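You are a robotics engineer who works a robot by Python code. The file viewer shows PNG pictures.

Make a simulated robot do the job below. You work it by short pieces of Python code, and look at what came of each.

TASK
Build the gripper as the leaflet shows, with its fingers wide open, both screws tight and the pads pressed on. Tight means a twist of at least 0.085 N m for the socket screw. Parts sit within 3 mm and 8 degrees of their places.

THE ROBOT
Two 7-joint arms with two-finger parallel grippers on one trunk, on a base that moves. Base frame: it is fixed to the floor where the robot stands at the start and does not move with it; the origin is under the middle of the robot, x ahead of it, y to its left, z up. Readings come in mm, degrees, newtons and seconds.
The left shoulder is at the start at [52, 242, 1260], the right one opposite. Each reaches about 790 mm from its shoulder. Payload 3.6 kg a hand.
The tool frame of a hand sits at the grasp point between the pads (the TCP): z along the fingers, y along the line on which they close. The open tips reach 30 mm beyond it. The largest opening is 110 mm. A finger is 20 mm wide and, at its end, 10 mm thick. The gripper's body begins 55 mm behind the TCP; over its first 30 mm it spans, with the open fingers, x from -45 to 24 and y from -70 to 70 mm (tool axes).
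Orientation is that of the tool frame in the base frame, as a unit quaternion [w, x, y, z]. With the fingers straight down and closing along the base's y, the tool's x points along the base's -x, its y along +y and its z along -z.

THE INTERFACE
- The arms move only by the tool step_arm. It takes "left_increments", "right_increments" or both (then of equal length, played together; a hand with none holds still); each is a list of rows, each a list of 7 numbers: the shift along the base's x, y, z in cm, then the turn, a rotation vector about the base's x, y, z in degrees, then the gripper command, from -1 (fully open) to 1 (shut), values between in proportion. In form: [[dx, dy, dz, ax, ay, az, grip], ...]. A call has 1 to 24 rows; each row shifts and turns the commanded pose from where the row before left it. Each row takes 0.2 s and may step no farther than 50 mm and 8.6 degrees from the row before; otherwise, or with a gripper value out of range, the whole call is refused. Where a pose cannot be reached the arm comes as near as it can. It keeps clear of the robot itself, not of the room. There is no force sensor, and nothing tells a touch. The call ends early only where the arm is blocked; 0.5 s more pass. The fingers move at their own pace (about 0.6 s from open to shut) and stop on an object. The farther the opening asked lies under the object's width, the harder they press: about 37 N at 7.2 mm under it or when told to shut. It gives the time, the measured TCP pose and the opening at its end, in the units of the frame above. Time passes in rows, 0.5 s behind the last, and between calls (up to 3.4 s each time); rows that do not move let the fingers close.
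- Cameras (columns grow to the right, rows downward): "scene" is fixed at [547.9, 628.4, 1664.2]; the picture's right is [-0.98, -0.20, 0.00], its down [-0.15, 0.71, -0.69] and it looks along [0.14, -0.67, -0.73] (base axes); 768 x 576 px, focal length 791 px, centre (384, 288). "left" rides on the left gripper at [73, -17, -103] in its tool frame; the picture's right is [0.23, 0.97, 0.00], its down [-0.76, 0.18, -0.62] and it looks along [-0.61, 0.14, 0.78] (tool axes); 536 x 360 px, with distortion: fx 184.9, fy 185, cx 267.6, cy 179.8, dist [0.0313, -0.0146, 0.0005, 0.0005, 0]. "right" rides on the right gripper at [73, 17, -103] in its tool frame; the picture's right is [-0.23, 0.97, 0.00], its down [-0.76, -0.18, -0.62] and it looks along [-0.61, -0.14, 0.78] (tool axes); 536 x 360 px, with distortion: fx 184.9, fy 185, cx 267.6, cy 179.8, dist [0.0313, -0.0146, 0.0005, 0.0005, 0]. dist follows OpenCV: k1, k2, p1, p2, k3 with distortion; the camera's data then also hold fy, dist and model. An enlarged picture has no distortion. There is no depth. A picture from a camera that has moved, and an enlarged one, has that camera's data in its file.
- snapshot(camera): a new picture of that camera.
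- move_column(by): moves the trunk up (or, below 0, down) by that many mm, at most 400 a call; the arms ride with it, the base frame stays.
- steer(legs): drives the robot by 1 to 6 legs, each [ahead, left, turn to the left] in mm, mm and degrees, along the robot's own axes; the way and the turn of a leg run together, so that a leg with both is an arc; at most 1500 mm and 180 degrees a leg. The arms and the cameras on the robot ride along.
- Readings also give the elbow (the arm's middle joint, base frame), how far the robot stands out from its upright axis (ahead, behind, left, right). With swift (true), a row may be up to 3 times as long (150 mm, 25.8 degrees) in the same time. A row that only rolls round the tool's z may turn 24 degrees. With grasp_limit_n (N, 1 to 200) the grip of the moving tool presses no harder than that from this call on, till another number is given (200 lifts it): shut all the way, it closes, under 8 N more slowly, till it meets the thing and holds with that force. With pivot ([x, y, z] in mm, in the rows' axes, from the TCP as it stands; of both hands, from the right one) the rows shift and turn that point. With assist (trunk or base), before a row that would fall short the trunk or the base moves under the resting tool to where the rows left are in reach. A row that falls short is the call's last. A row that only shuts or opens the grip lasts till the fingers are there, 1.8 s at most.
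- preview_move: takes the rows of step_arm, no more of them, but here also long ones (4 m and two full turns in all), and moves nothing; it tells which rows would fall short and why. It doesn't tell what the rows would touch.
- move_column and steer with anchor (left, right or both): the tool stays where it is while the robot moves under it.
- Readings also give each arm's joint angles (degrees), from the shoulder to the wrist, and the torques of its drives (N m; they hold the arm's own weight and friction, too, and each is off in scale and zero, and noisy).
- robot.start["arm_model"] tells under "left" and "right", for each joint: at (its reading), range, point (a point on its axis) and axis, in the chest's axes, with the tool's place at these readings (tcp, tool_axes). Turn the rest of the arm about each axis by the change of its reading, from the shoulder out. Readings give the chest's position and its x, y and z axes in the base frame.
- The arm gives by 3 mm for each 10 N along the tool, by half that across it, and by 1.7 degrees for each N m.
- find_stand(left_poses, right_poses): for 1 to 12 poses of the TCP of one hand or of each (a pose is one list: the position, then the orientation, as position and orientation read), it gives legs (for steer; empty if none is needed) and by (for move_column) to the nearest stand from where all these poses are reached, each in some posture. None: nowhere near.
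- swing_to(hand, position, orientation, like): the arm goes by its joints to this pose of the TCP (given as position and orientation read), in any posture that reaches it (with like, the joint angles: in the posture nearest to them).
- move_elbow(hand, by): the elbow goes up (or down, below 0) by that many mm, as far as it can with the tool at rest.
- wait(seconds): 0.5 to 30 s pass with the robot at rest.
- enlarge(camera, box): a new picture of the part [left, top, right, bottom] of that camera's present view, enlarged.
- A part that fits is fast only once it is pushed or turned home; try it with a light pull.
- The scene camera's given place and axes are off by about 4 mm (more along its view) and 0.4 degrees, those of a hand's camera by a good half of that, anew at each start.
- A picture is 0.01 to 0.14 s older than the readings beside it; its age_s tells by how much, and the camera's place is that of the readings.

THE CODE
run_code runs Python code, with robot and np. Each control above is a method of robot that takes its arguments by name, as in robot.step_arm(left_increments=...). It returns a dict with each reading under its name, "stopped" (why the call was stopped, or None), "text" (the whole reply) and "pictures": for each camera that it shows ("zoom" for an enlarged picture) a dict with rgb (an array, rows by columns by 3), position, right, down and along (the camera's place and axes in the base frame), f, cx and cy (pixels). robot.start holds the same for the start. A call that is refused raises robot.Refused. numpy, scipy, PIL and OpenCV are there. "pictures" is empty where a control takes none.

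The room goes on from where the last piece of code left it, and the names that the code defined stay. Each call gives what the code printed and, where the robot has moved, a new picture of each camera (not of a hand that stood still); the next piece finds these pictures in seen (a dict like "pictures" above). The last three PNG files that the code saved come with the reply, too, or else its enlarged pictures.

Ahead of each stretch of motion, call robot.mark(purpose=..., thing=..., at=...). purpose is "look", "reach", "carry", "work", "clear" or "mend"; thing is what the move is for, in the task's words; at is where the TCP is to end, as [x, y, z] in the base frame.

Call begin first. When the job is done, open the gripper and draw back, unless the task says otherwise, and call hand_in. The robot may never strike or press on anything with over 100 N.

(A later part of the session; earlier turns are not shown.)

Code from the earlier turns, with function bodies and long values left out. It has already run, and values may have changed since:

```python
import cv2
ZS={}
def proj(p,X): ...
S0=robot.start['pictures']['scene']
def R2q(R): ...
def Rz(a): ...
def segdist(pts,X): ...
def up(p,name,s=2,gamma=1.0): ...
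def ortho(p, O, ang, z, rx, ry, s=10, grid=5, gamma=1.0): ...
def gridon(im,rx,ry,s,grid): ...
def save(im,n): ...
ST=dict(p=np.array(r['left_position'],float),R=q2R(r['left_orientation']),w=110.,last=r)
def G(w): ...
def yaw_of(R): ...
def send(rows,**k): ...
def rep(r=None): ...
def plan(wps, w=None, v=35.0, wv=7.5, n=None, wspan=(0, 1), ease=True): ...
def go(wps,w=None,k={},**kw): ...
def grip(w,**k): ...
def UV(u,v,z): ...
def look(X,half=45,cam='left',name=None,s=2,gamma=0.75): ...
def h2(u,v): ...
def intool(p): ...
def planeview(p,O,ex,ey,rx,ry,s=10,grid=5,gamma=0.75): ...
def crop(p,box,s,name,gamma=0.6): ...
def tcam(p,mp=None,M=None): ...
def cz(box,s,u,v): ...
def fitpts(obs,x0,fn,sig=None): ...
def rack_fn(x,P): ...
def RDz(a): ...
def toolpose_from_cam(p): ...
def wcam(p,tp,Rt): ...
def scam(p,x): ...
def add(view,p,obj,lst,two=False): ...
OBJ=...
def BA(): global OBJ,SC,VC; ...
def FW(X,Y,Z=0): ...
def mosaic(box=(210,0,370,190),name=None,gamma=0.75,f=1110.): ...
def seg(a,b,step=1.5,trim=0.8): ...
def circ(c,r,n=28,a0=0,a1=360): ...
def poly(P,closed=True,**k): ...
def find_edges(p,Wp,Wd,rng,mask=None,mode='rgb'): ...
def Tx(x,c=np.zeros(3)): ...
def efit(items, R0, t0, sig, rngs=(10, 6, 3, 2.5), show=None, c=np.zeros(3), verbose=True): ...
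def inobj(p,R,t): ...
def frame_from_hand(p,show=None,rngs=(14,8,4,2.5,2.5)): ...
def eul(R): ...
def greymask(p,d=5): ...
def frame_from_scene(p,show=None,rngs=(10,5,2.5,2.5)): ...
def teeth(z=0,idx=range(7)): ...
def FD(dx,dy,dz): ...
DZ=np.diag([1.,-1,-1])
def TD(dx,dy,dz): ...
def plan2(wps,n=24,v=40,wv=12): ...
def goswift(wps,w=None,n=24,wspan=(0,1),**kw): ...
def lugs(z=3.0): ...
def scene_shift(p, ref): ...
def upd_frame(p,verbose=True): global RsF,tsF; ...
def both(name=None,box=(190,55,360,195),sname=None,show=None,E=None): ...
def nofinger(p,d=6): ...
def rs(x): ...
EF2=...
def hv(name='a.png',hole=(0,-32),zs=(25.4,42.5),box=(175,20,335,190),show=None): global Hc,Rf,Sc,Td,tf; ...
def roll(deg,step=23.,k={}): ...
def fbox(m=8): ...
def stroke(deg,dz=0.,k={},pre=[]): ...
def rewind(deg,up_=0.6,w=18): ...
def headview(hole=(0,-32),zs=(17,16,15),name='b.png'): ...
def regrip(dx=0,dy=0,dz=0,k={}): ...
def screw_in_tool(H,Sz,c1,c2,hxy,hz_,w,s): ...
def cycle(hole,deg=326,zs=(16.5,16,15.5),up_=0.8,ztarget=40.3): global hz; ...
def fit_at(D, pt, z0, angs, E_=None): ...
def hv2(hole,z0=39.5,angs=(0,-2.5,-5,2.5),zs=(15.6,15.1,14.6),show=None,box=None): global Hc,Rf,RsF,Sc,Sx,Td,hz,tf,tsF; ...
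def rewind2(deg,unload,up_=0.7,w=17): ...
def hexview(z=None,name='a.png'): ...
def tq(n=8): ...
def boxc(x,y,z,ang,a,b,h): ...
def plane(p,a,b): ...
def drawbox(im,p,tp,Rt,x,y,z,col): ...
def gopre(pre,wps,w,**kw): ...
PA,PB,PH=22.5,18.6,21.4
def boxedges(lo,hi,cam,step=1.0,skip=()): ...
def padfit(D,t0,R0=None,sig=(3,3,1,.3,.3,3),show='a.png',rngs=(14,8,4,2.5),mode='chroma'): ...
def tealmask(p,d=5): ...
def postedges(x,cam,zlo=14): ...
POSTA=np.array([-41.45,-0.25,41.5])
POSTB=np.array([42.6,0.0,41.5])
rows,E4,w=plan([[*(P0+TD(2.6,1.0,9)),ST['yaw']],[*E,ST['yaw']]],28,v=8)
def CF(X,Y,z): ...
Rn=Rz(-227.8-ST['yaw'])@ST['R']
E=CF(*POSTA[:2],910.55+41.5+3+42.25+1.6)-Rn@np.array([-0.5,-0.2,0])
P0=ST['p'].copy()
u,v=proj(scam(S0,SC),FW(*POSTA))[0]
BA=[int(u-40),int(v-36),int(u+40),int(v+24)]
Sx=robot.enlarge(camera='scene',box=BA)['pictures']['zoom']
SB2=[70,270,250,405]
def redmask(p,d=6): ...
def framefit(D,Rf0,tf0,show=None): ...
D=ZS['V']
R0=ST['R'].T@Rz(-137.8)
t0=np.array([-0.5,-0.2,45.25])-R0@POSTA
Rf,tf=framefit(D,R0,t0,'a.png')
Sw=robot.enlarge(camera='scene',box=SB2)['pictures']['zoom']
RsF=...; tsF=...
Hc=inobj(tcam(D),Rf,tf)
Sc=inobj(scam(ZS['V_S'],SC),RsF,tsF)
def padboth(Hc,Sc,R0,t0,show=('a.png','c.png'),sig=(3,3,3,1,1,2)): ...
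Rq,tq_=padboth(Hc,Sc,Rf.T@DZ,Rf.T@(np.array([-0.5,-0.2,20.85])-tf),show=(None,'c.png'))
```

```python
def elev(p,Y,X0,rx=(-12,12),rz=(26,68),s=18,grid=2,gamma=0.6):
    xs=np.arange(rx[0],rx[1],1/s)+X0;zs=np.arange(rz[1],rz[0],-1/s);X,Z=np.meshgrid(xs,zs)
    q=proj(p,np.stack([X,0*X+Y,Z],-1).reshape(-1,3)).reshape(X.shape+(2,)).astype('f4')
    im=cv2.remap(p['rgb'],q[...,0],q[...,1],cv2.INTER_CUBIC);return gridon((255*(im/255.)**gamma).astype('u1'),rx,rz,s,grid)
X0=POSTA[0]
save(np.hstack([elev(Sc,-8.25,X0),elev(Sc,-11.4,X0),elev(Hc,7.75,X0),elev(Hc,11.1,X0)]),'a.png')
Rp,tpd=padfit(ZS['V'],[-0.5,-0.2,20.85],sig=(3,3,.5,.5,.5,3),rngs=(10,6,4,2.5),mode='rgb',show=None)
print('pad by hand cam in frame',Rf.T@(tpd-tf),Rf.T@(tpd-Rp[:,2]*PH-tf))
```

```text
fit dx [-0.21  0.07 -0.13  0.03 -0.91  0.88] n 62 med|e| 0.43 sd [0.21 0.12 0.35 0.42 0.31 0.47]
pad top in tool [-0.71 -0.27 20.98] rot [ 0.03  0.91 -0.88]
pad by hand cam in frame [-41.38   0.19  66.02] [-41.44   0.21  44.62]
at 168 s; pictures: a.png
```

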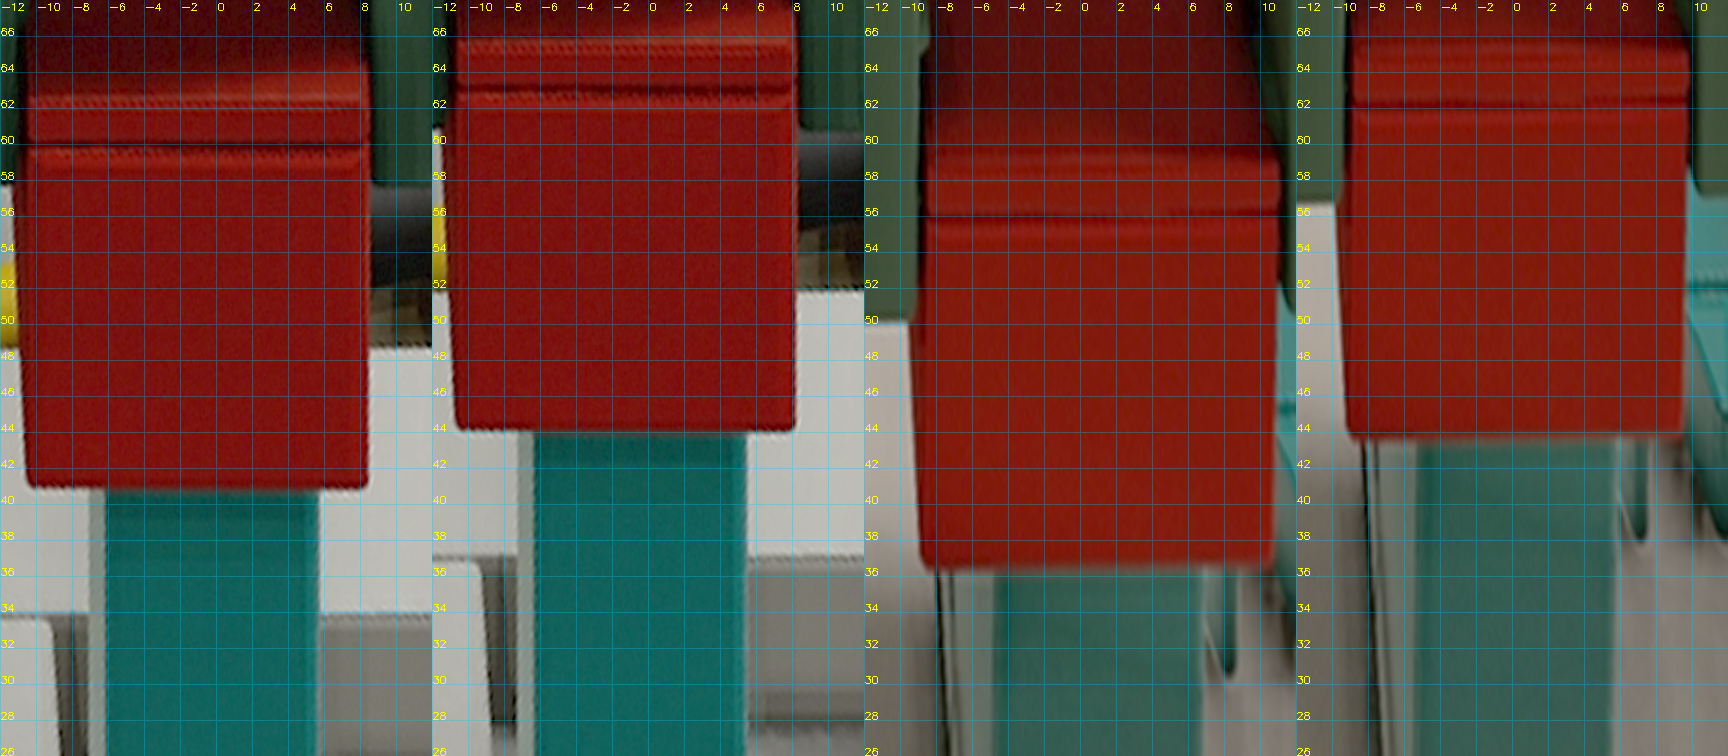

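```python
PA,PB,PH=22.8,18.9,21.4
def postE(P,cam,zlo=4,zhi=None,top=True):
    E_=boxedges([P[0]-5.9,P[1]-7.9,zlo],[P[0]+5.9,P[1]+7.9,P[2]-0.15],cam,skip=[(2,0)]+([] if top else [(2,1)]))
    return E_[E_[:,2]<zhi] if zhi else E_
def notred(p,d=6): return ~redmask(p,d)&nofinger(p,5)
def fit3(D,R0,t0,posts,show=None,sig=(3,3,3,.2,.2,2)):
    T=tcam(D);cam=R0.T@(T['position']-t0)
    EP=np.vstack([postE(P,cam,top=tp_) for P,tp_ in posts])
    R,t=efit([(T,EF2,greymask(D),'rgb'),(T,EP,tealmask(D)&notred(D),'rgb')],R0,t0,sig,(14,8,5,2.5,2.5),show=[None,show])
    print('tool in frame',-R.T@t,'tilt',np.degrees(R.T[:2,2]),'tool x heading',np.degrees(np.arctan2(R.T[1,0],R.T[0,0])));return R,t
D=ZS['V'];R0=ST['R'].T@Rz(-137.1);t0=np.array([-0.5,0.6,45.25])-R0@POSTA
Rf,tf=fit3(D,R0,t0,[(POSTA,False),(POSTB,True)],'b.png');print('post in tool',Rf@POSTA+tf)
Hc=inobj(tcam(D),Rf,tf)
save(np.hstack([elev(Sc,-8.25,X0),elev(Sc,-11.4,X0),elev(Hc,7.75,X0),elev(Hc,11.1,X0)]),'a.png')
Rq,tq_=padboth(Hc,Sc,Rf.T@DZ,Rf.T@(np.array([-0.5,-0.2,20.85])-tf),show=('c.png',None))
print('pad top in tool',Rf@tq_+tf)
```

```text
fit dx [-0.71  0.51 -0.03  0.47  0.03  0.19] n 186 med|e| 0.53 sd [0.06 0.05 0.13 0.11 0.12 0.05]
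tool in frame [-41.38   0.59  86.76] tilt [ 0.03 -0.47] tool x heading 89.11339484275467
post in tool [-0.47 -0.09 45.26]
  fit dx [-0.09  0.47 -0.16  0.65 -0.48 -1.92] n 175 med|e| 0.80 sd [0.05 0.06 0.06 0.22 0.26 0.18]
pad top in frame [-42.04  -0.16  65.75] bottom [-42.27  -0.15  44.36] eul [ 0.5   0.46 87.19]
pad top in tool [-0.59 -0.67 21.01]
at 168 s; pictures: b.png, a.png, c.png
```

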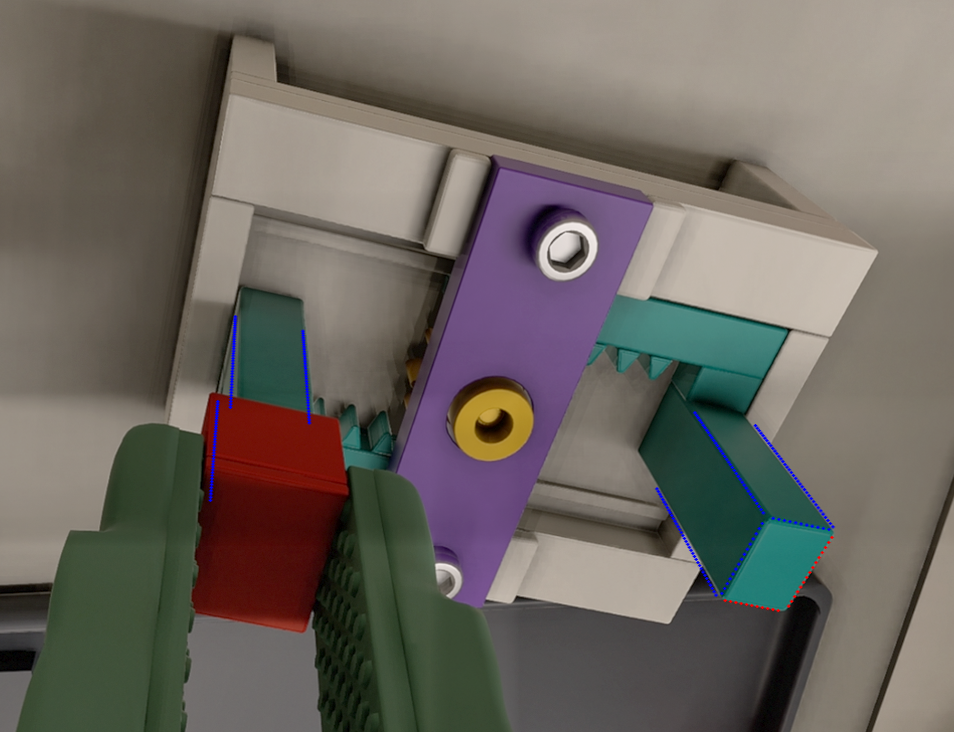

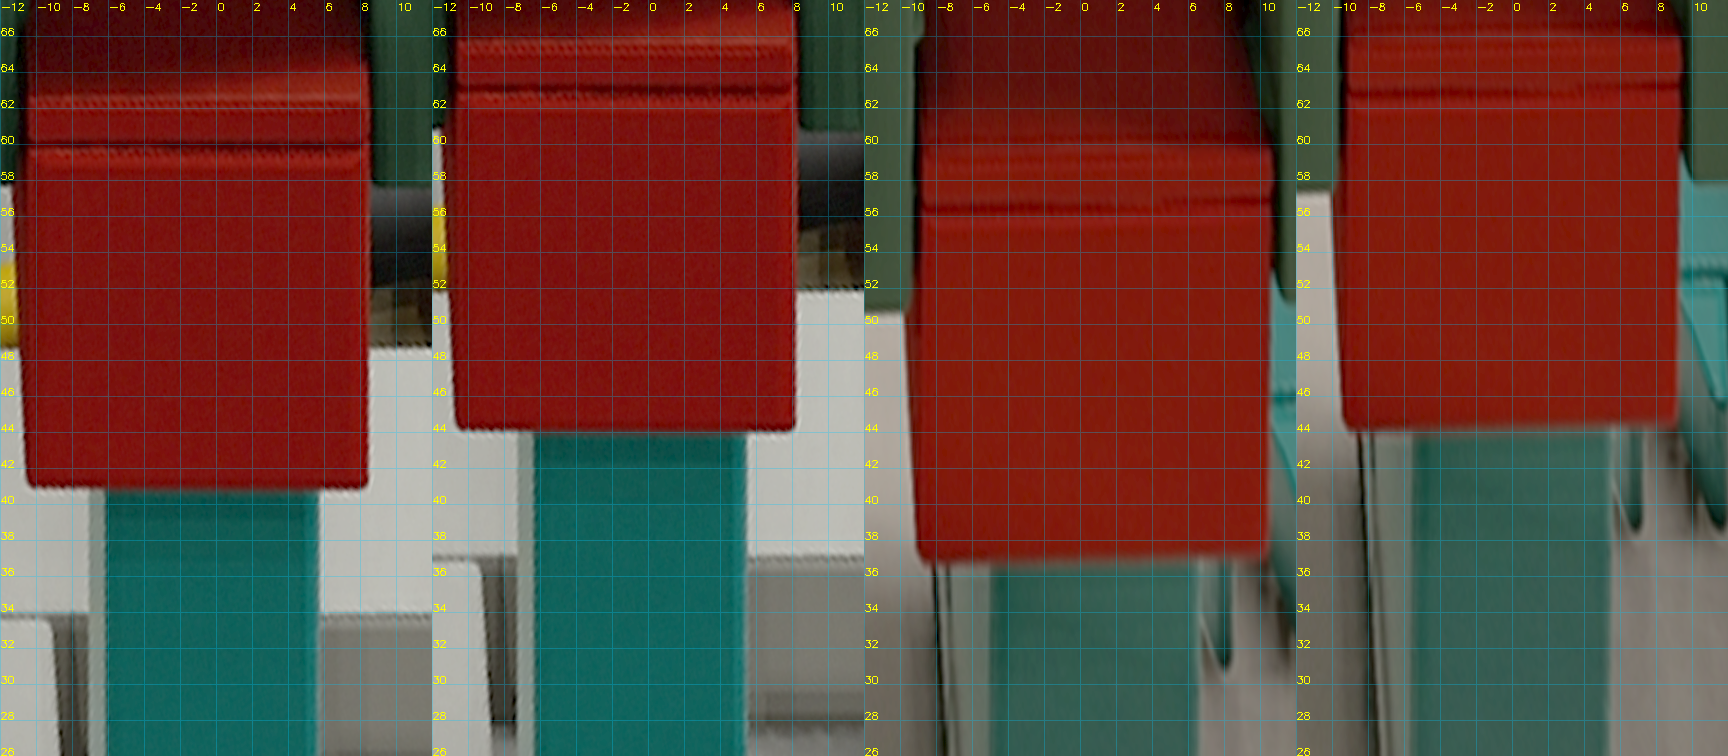

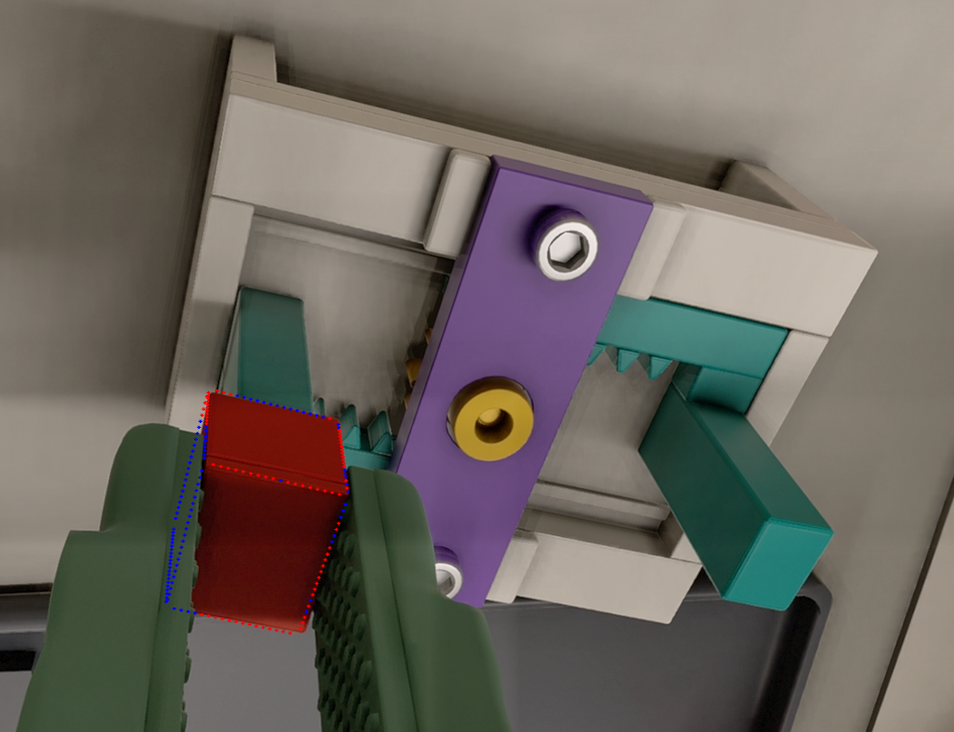

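```python
def nudge(m,dy=0.,n=1):
    m=np.array(m,float);r=send([[*(m/10/n),0,0,dy/n,G(ST['w'])]]*n);ST['p']=ST['p']+m;ST['yaw']+=dy;ST['R']=Rz(dy)@ST['R'];rep();return r
def padlook(P,other,box=None,Ys=(-8.25,-11.4,7.75,11.1),rz=(26,68),dz=0):
    global Rf,tf,Hc,Sc,D
    D=mosaic(fbox(10));Rf,tf=fit3(D,Rf,tf-[0,0,dz],[(P,False),(other,True)] if other is not None else [(P,False)]);Hc=inobj(tcam(D),Rf,tf)
    Sx=robot.enlarge(camera='scene',box=box or BA)['pictures']['zoom'];Sw=robot.enlarge(camera='scene',box=SB2)['pictures']['zoom']
    Rs,ts=efit([(scam(Sw,SC),EF2,greymask(Sw),'rgb')],RsF,tsF,[1,1,.05,.02,.02,.5],(8,5,3,2.5),verbose=False);print('scene frame',ts,eul(Rs));Sc=inobj(scam(Sx,SC),Rs,ts)
    save(np.hstack([elev(c,Y,P[0],rz=rz) for c,Y in zip((Sc,Sc,Hc,Hc),Ys)]),'a.png');up(Sw,'b.png',1,0.7)
nudge(FD(0.9,0,-1.8),0.7)
padlook(POSTA,POSTB,dz=1.8)
```

```text
t 168.5 pos [991.5  67.2 996.6] err [-0.38  0.53 -0.5 ] rot err [-0.05 -0.11 -0.08] open 18.3 
 q [67.6, 75.2, -68.0, 69.3, 116.2, -100.3, -155.4] tq [10.66, 8.53, 7.82, -0.48, 0.03, -0.06, 0.03] elbow [ 504.  613. 1224.]
  fit dx [-0.82 -0.7   0.4   0.19  0.01 -0.47] n 185 med|e| 0.49 sd [0.05 0.05 0.13 0.11 0.12 0.05]
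tool in frame [-40.58   1.22  84.54] tilt [ 0.04 -0.66] tool x heading 89.58824222046351
scene frame [959.31  41.21 910.55] [   0.     -0.   -137.42]
at 169 s; pictures: scene, a.png, b.png
```

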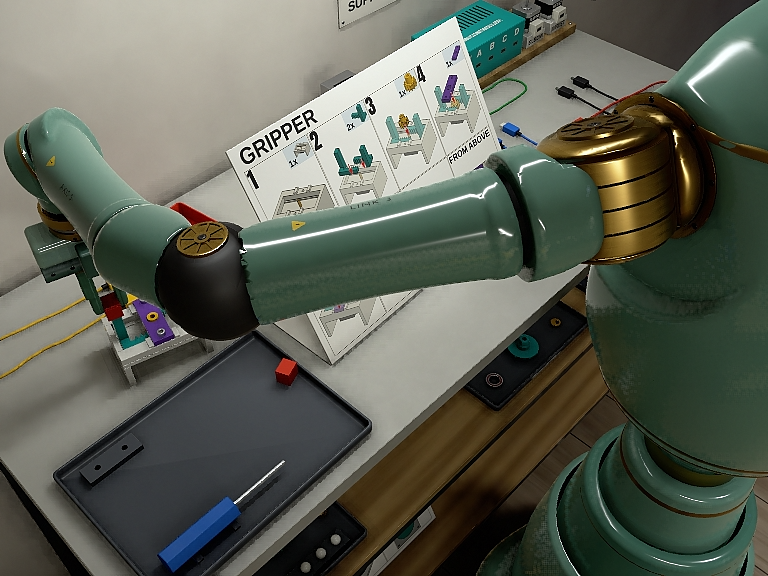

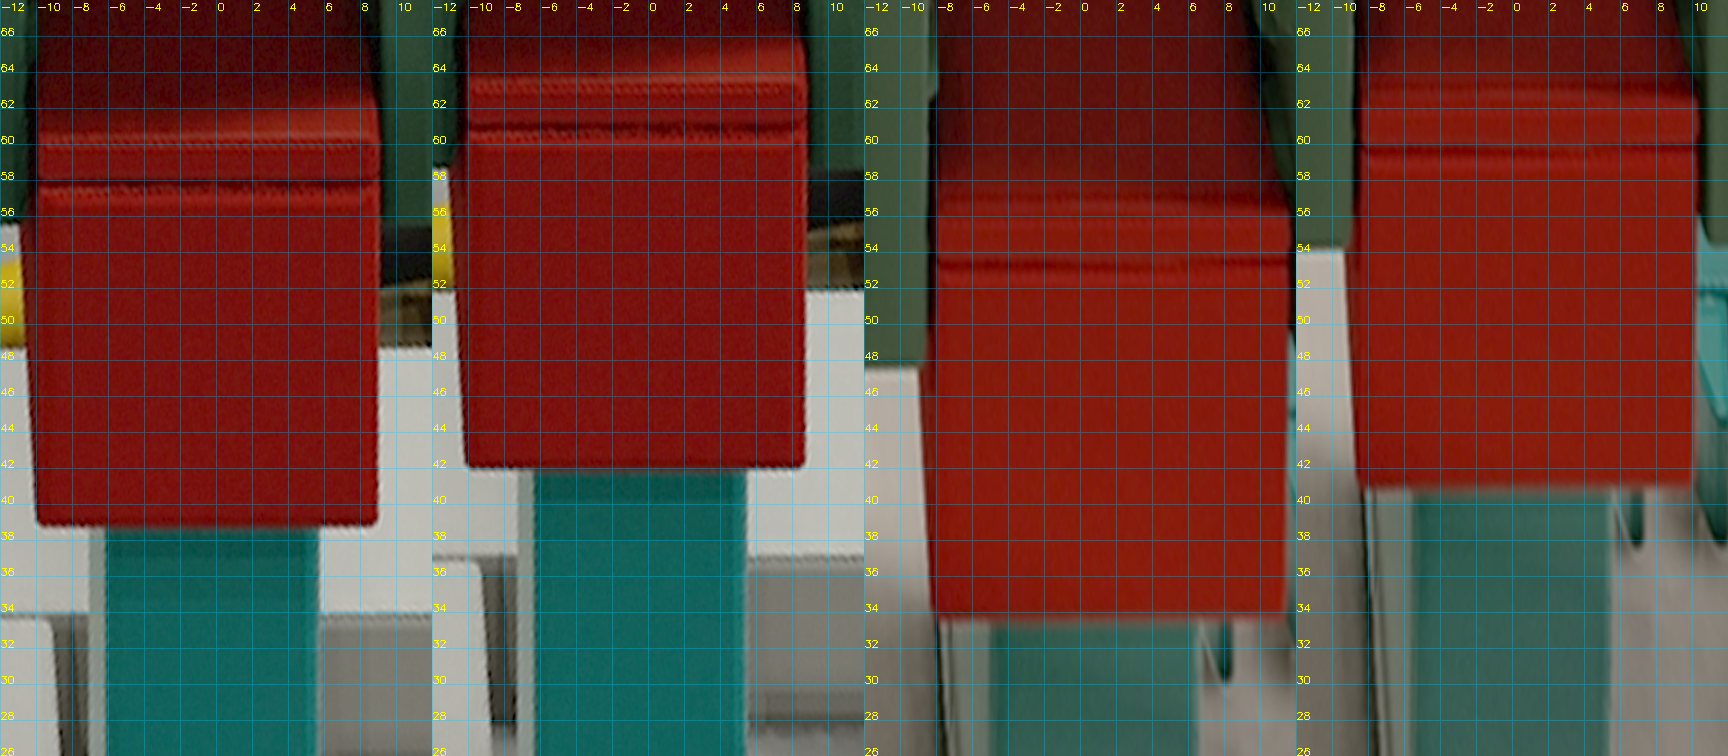

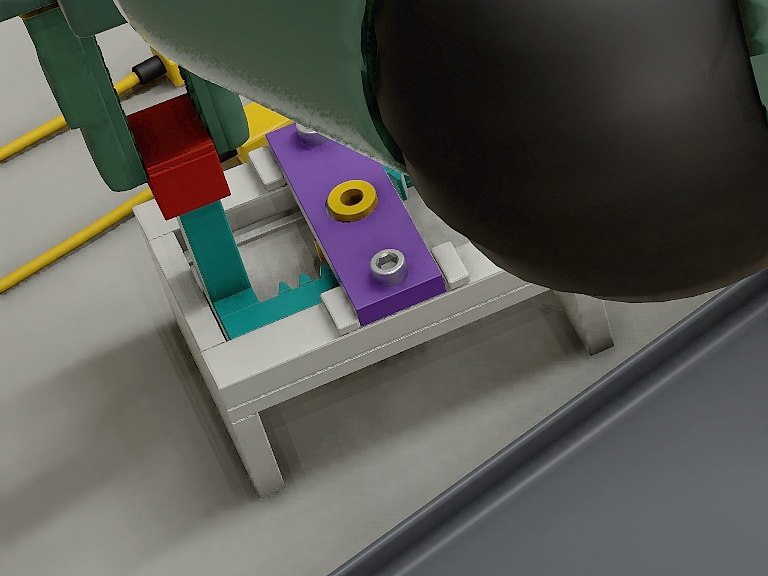

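```python
m=[FD(0.25,-0.25,-0.6),FD(0,0,-1.5),FD(0,0,-2.0),FD(0,0,-2.0)]
r=send([[*(q/10),0,0,0,1] for q in m]);ST['p']=ST['p']+np.sum(m,0);rep()
padlook(POSTA,POSTB,dz=4)
```

```text
t 169.7 pos [990.8  67.4 990.3] err [-0.72  0.71 -0.7 ] rot err [-0.05 -0.11 -0.08] open 18.3 
 q [66.7, 75.2, -68.0, 69.2, 115.8, -99.0, -156.0] tq [10.24, 8.42, 7.81, -0.78, 0.1, -0.07, -0.02] elbow [ 503.  611. 1220.]
  fit dx [-0.59  0.71  1.65  0.15 -0.25 -0.18] n 183 med|e| 0.48 sd [0.05 0.05 0.12 0.11 0.12 0.05]
tool in frame [-39.65   0.55  79.06] tilt [-0.2  -0.81] tool x heading 89.76921653547255
scene frame [959.28  41.24 910.55] [   0.     -0.   -137.46]
at 170 s; pictures: scene, left, a.png, b.png
```

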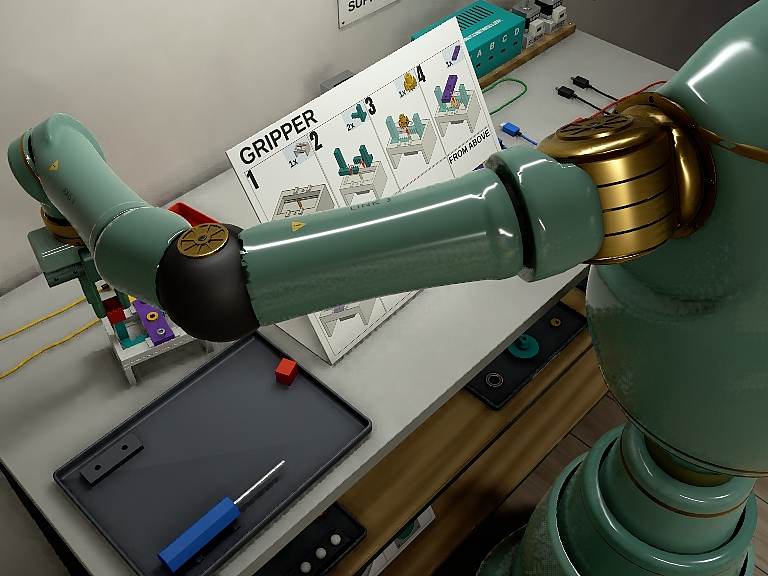

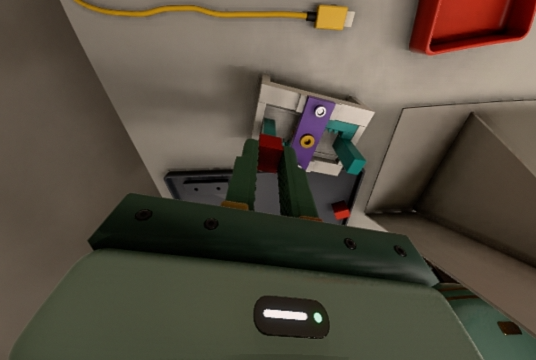

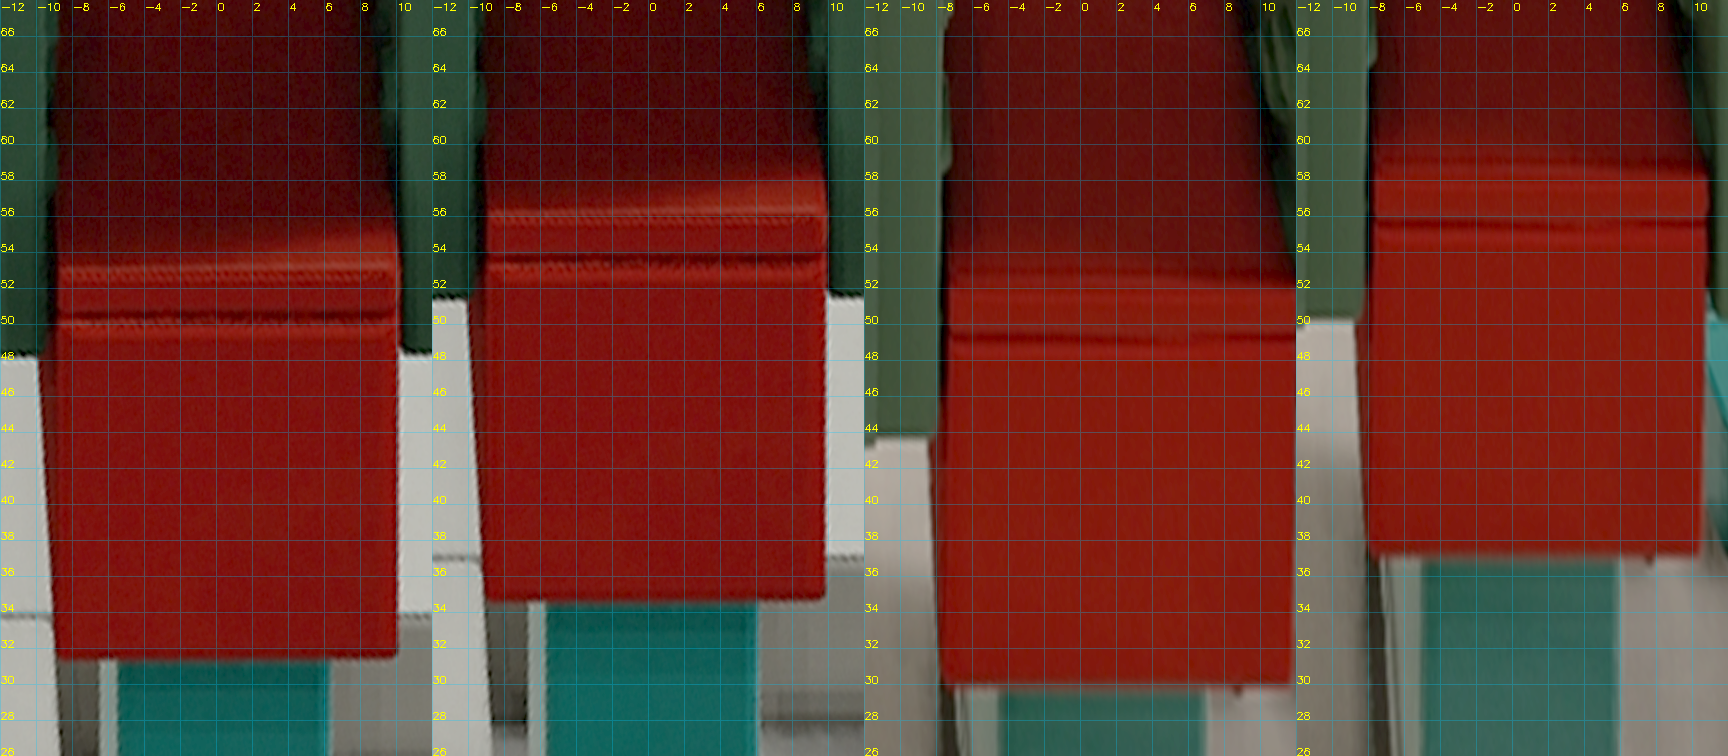

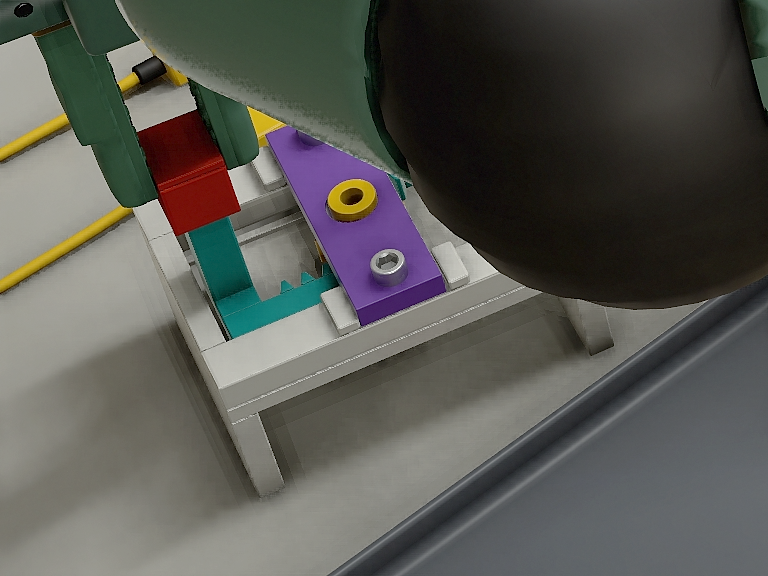

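```python
robot.mark(purpose='work',thing='red pad (press on)',at=[float(x) for x in FW(*POSTA)+[0,0,24]])
m=[FD(-0.6,0.3,-3.5),FD(-0.6,0.3,-4.5),FD(-0.3,0,-4),FD(0,0,-2.5),FD(0,0,-1.5)]
r=send([[*(q/10),0,0,0,1] for q in m]);ST['p']=ST['p']+np.sum(m,0);rep()
padlook(POSTA,POSTB,dz=12.5,rz=(12,54))
```

```text
t 170.9 pos [991.1  67.  978.1] err [-1.94 -0.25  3.1 ] rot err [ 0.    0.   -0.08] open 18.3 
 q [65.3, 74.1, -68.1, 67.6, 114.8, -96.8, -157.6] tq [8.34, 7.45, 5.52, -1.02, 0.11, -0.14, 0.04] elbow [ 505.  608. 1219.]
  fit dx [ 0.22 -1.04  0.33  0.06 -0.1  -0.05] n 173 med|e| 0.26 sd [0.05 0.04 0.11 0.1  0.12 0.05]
tool in frame [-39.8    1.44  66.3 ] tilt [-0.3  -0.87] tool x heading 89.82137863558242
scene frame [959.25  41.28 910.55] [   0.     -0.   -137.47]
at 171 s; pictures: scene, left, a.png, b.png
```

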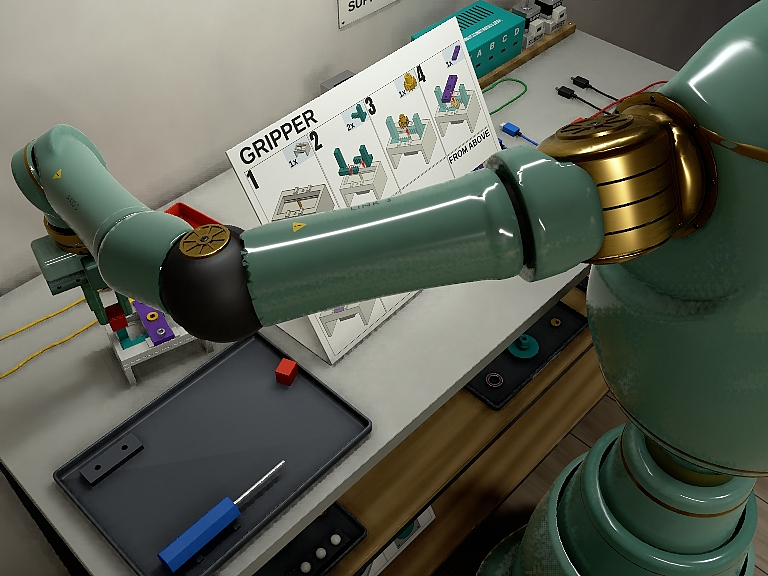

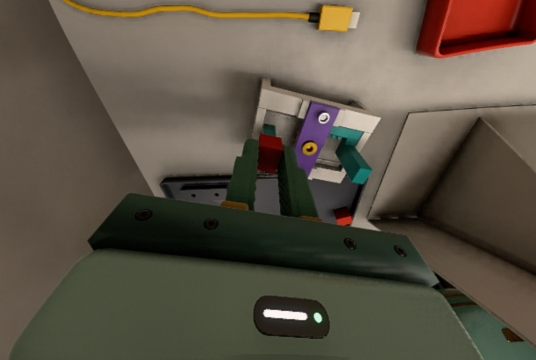

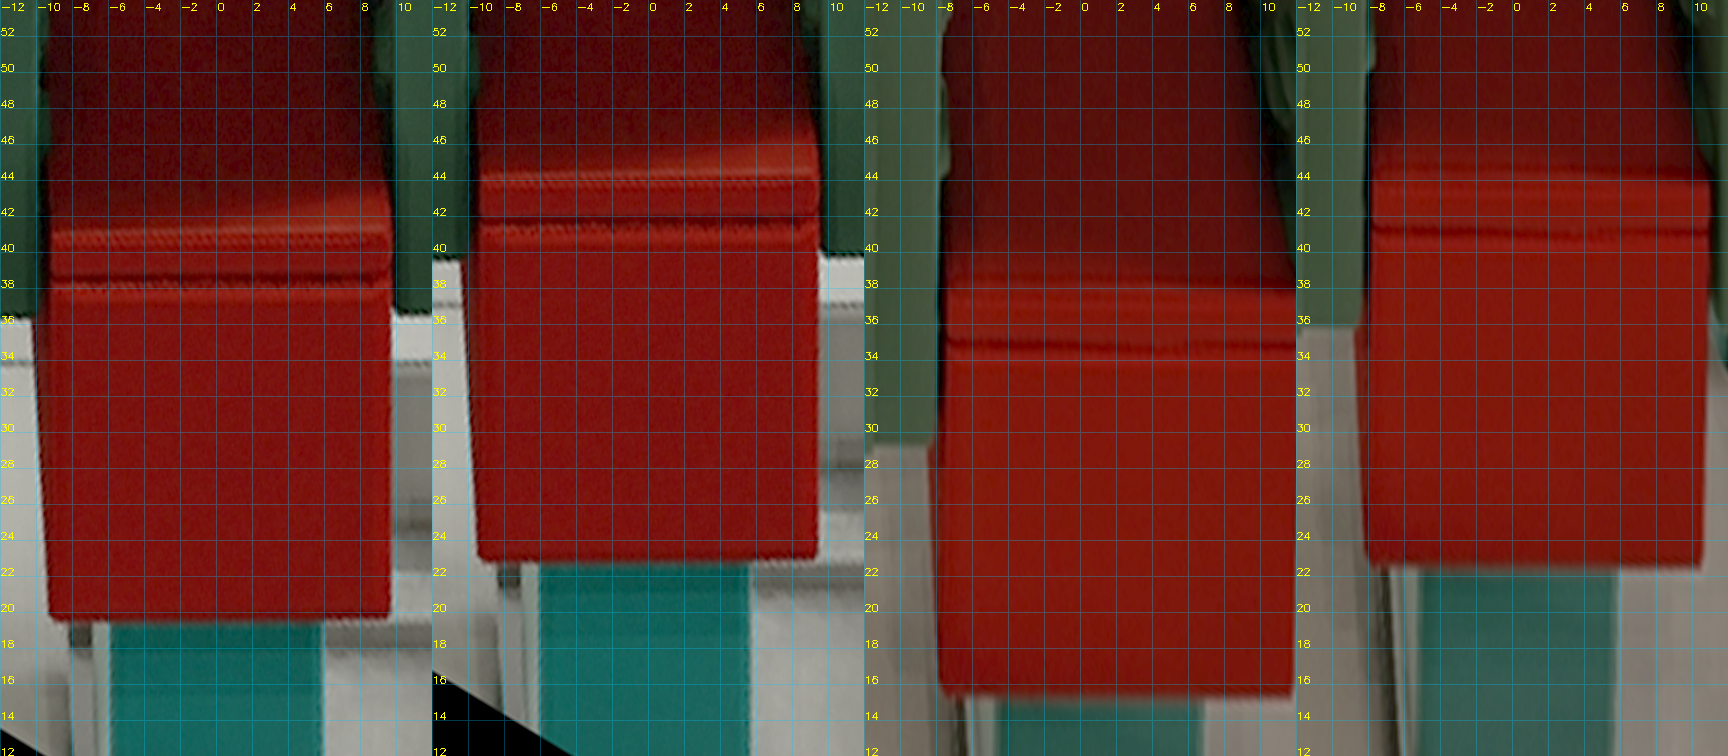

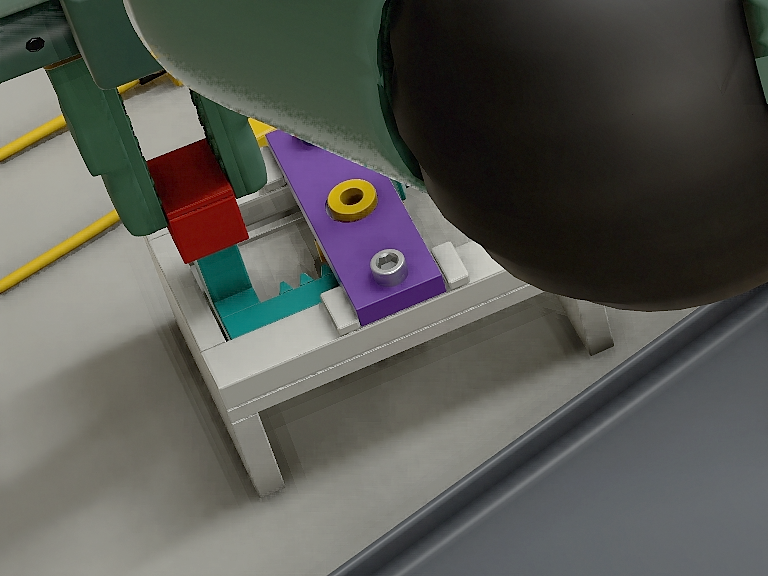

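```python
nudge([0,0,-4.5],n=2)
padlook(POSTA,POSTB,dz=0.2,rz=(12,54));PRESSED_A=dict(Sc=Sc,Hc=Hc,Sw=robot.enlarge(camera='scene',box=[90,295,170,355])['pictures']['zoom'])
```

```text
t 171.5 pos [991.1  67.1 978.1] err [-1.94 -0.15  7.6 ] rot err [-0.15 -0.06 -0.03] open 18.3 
 q [66.9, 74.1, -70.7, 67.1, 115.2, -95.6, -158.4] tq [4.5, 6.16, 2.9, -1.15, 0.0, -0.26, 0.04] elbow [ 504.  608. 1221.]
  fit dx [ 0.   -0.04 -0.18  0.04 -0.01 -0.01] n 170 med|e| 0.25 sd [0.05 0.04 0.11 0.1  0.12 0.05]
tool in frame [-39.79   1.51  66.28] tilt [-0.31 -0.91] tool x heading 89.83124582548615
scene frame [959.26  41.28 910.55] [   0.     -0.   -137.46]
at 171 s; pictures: scene, a.png, b.png
```

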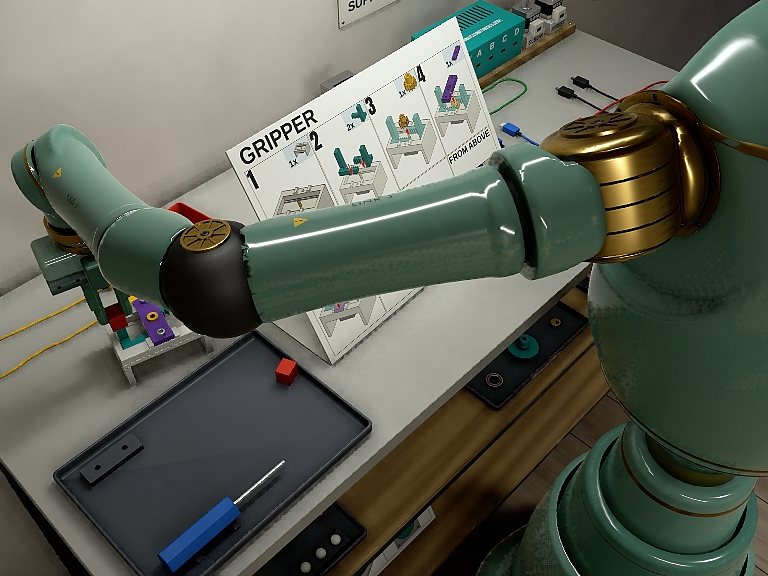

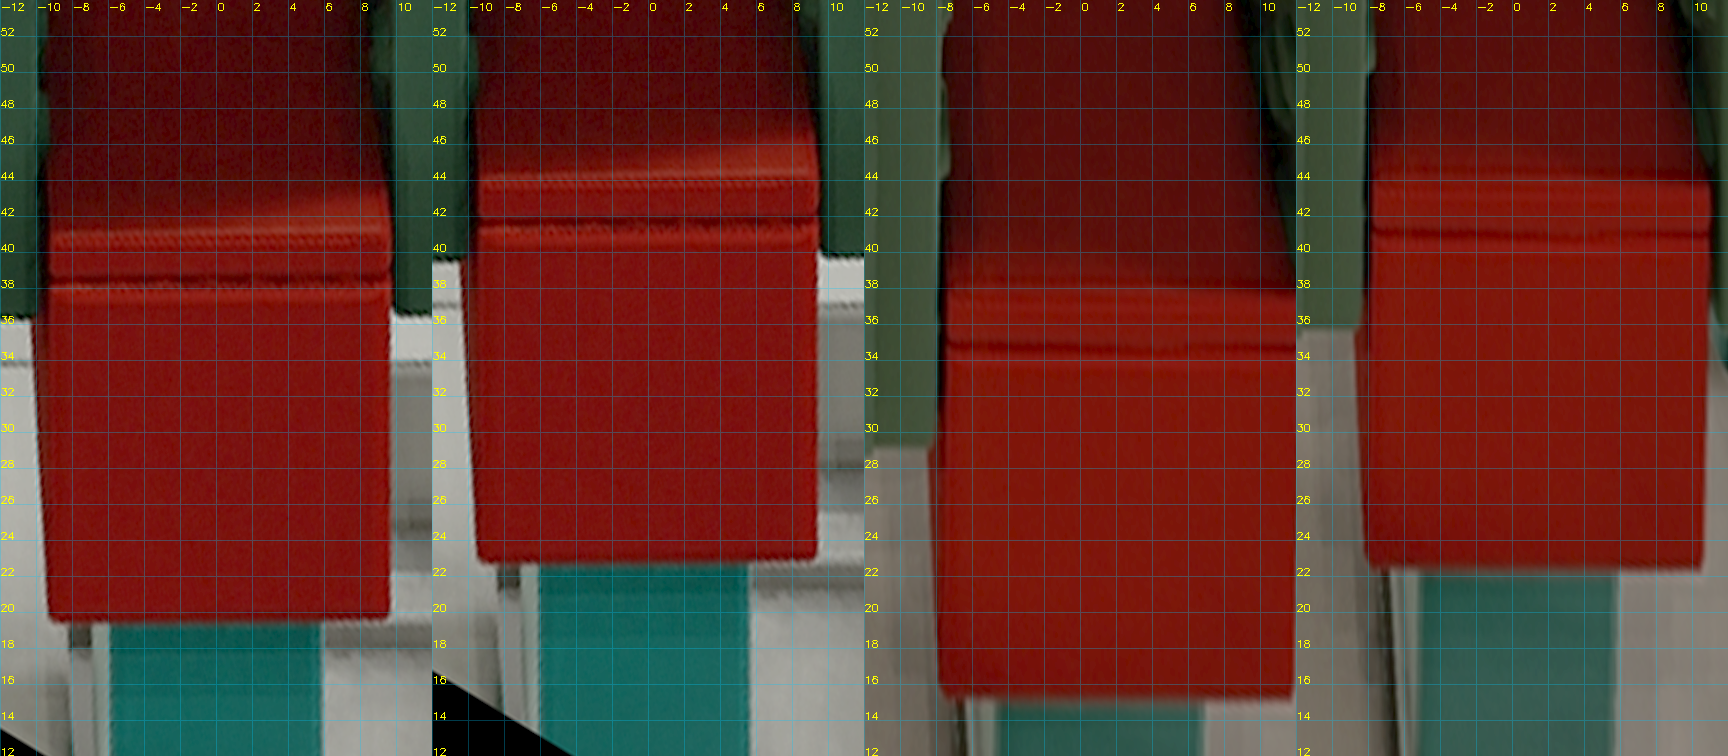

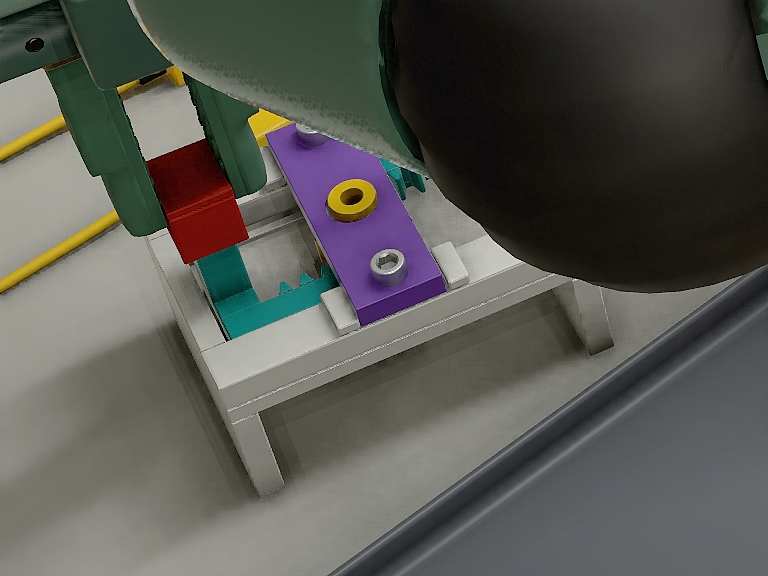

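```python
nudge([0,0,10.0],n=3)
Sw2=robot.enlarge(camera='scene',box=[90,295,170,355])['pictures']['zoom']
g=lambda p:(255*(p['rgb']/255.)**0.7).astype('u1')
save(np.hstack([g(PRESSED_A['Sw']),g(Sw2)]),'a.png')
def shift(a,b,box):
    A=cv2.cvtColor(a['rgb'],cv2.COLOR_RGB2GRAY).astype('f4');B=cv2.cvtColor(b['rgb'],cv2.COLOR_RGB2GRAY).astype('f4')
    x0,y0,x1,y1=box;m=25;R=cv2.matchTemplate(B[y0-m:y1+m,x0-m:x1+m],A[y0:y1,x0:x1],cv2.TM_CCOEFF_NORMED);_,v,_,l=cv2.minMaxLoc(R);return l[0]-m,l[1]-m,round(v,2)
print(rep())
```

```text
t 172.3 pos [992.3  68.4 978.9] err [-0.74  1.15 -1.6 ] rot err [-0.05 -0.11 -0.08] open 18.3 
 q [67.0, 74.5, -70.6, 68.0, 115.2, -96.0, -157.8] tq [11.01, 9.2, 8.17, -0.65, 0.01, -0.07, 0.0] elbow [ 503.  609. 1219.]
t 172.3 pos [992.3  68.4 978.9] err [-0.74  1.15 -1.6 ] rot err [-0.05 -0.11 -0.08] open 18.3 
 q [67.0, 74.5, -70.6, 68.0, 115.2, -96.0, -157.8] tq [11.01, 9.2, 8.17, -0.65, 0.01, -0.07, 0.0] elbow [ 503.  609. 1219.]
None
at 172 s; pictures: scene, a.png
```

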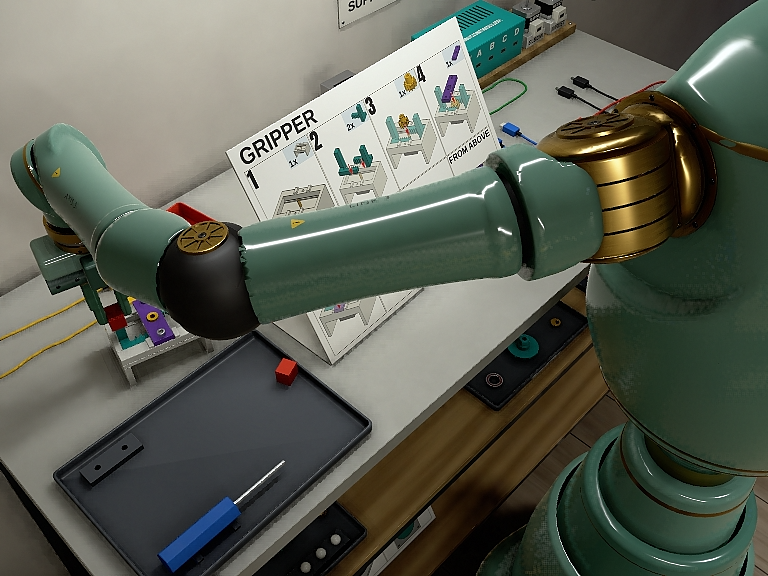

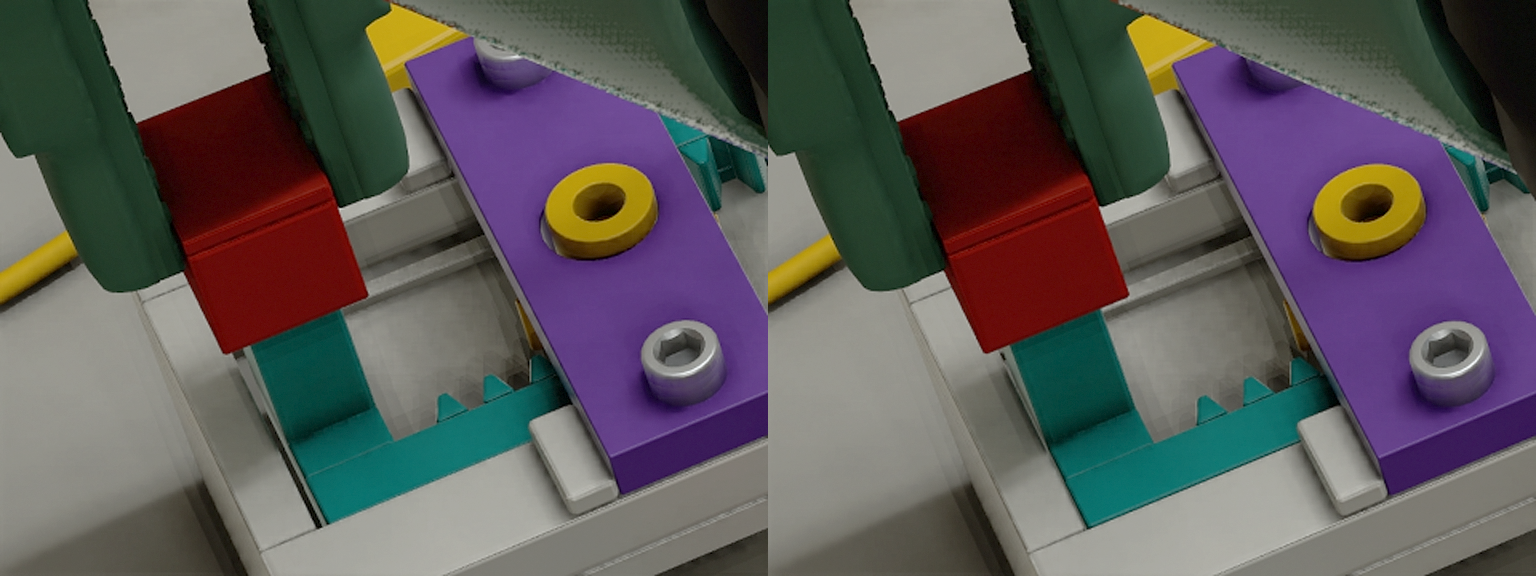

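```python
nudge([0,0,2.0],n=1)
Sw3=robot.enlarge(camera='scene',box=[90,295,170,355])['pictures']['zoom']
save(np.hstack([g(Sw2),g(Sw3)]),'a.png')
for nm,b in dict(pad=(200,270,370,360),rack=(410,370,520,430),foot=(270,390,400,480),bar=(630,310,730,410)).items(): print(nm,shift(PRESSED_A['Sw'],Sw2,b),shift(Sw2,Sw3,b))
```

```text
t 172.8 pos [991.   68.  980.1] err [-2.04  0.75 -2.4 ] rot err [ 0.06 -0.15 -0.08] open 18.3 
 q [67.1, 74.6, -70.6, 68.3, 115.2, -96.3, -157.4] tq [12.14, 8.94, 8.54, -0.84, 0.18, -0.18, 0.02] elbow [ 503.  609. 1219.]
pad (-7, 0, 0.95) (0, -8, 0.93)
rack (-8, 2, 0.97) (0, -8, 0.99)
foot (-9, -1, 0.85) (-1, -8, 1.0)
bar (0, 1, 0.99) (-2, -12, 0.98)
at 173 s; pictures: scene, a.png
```

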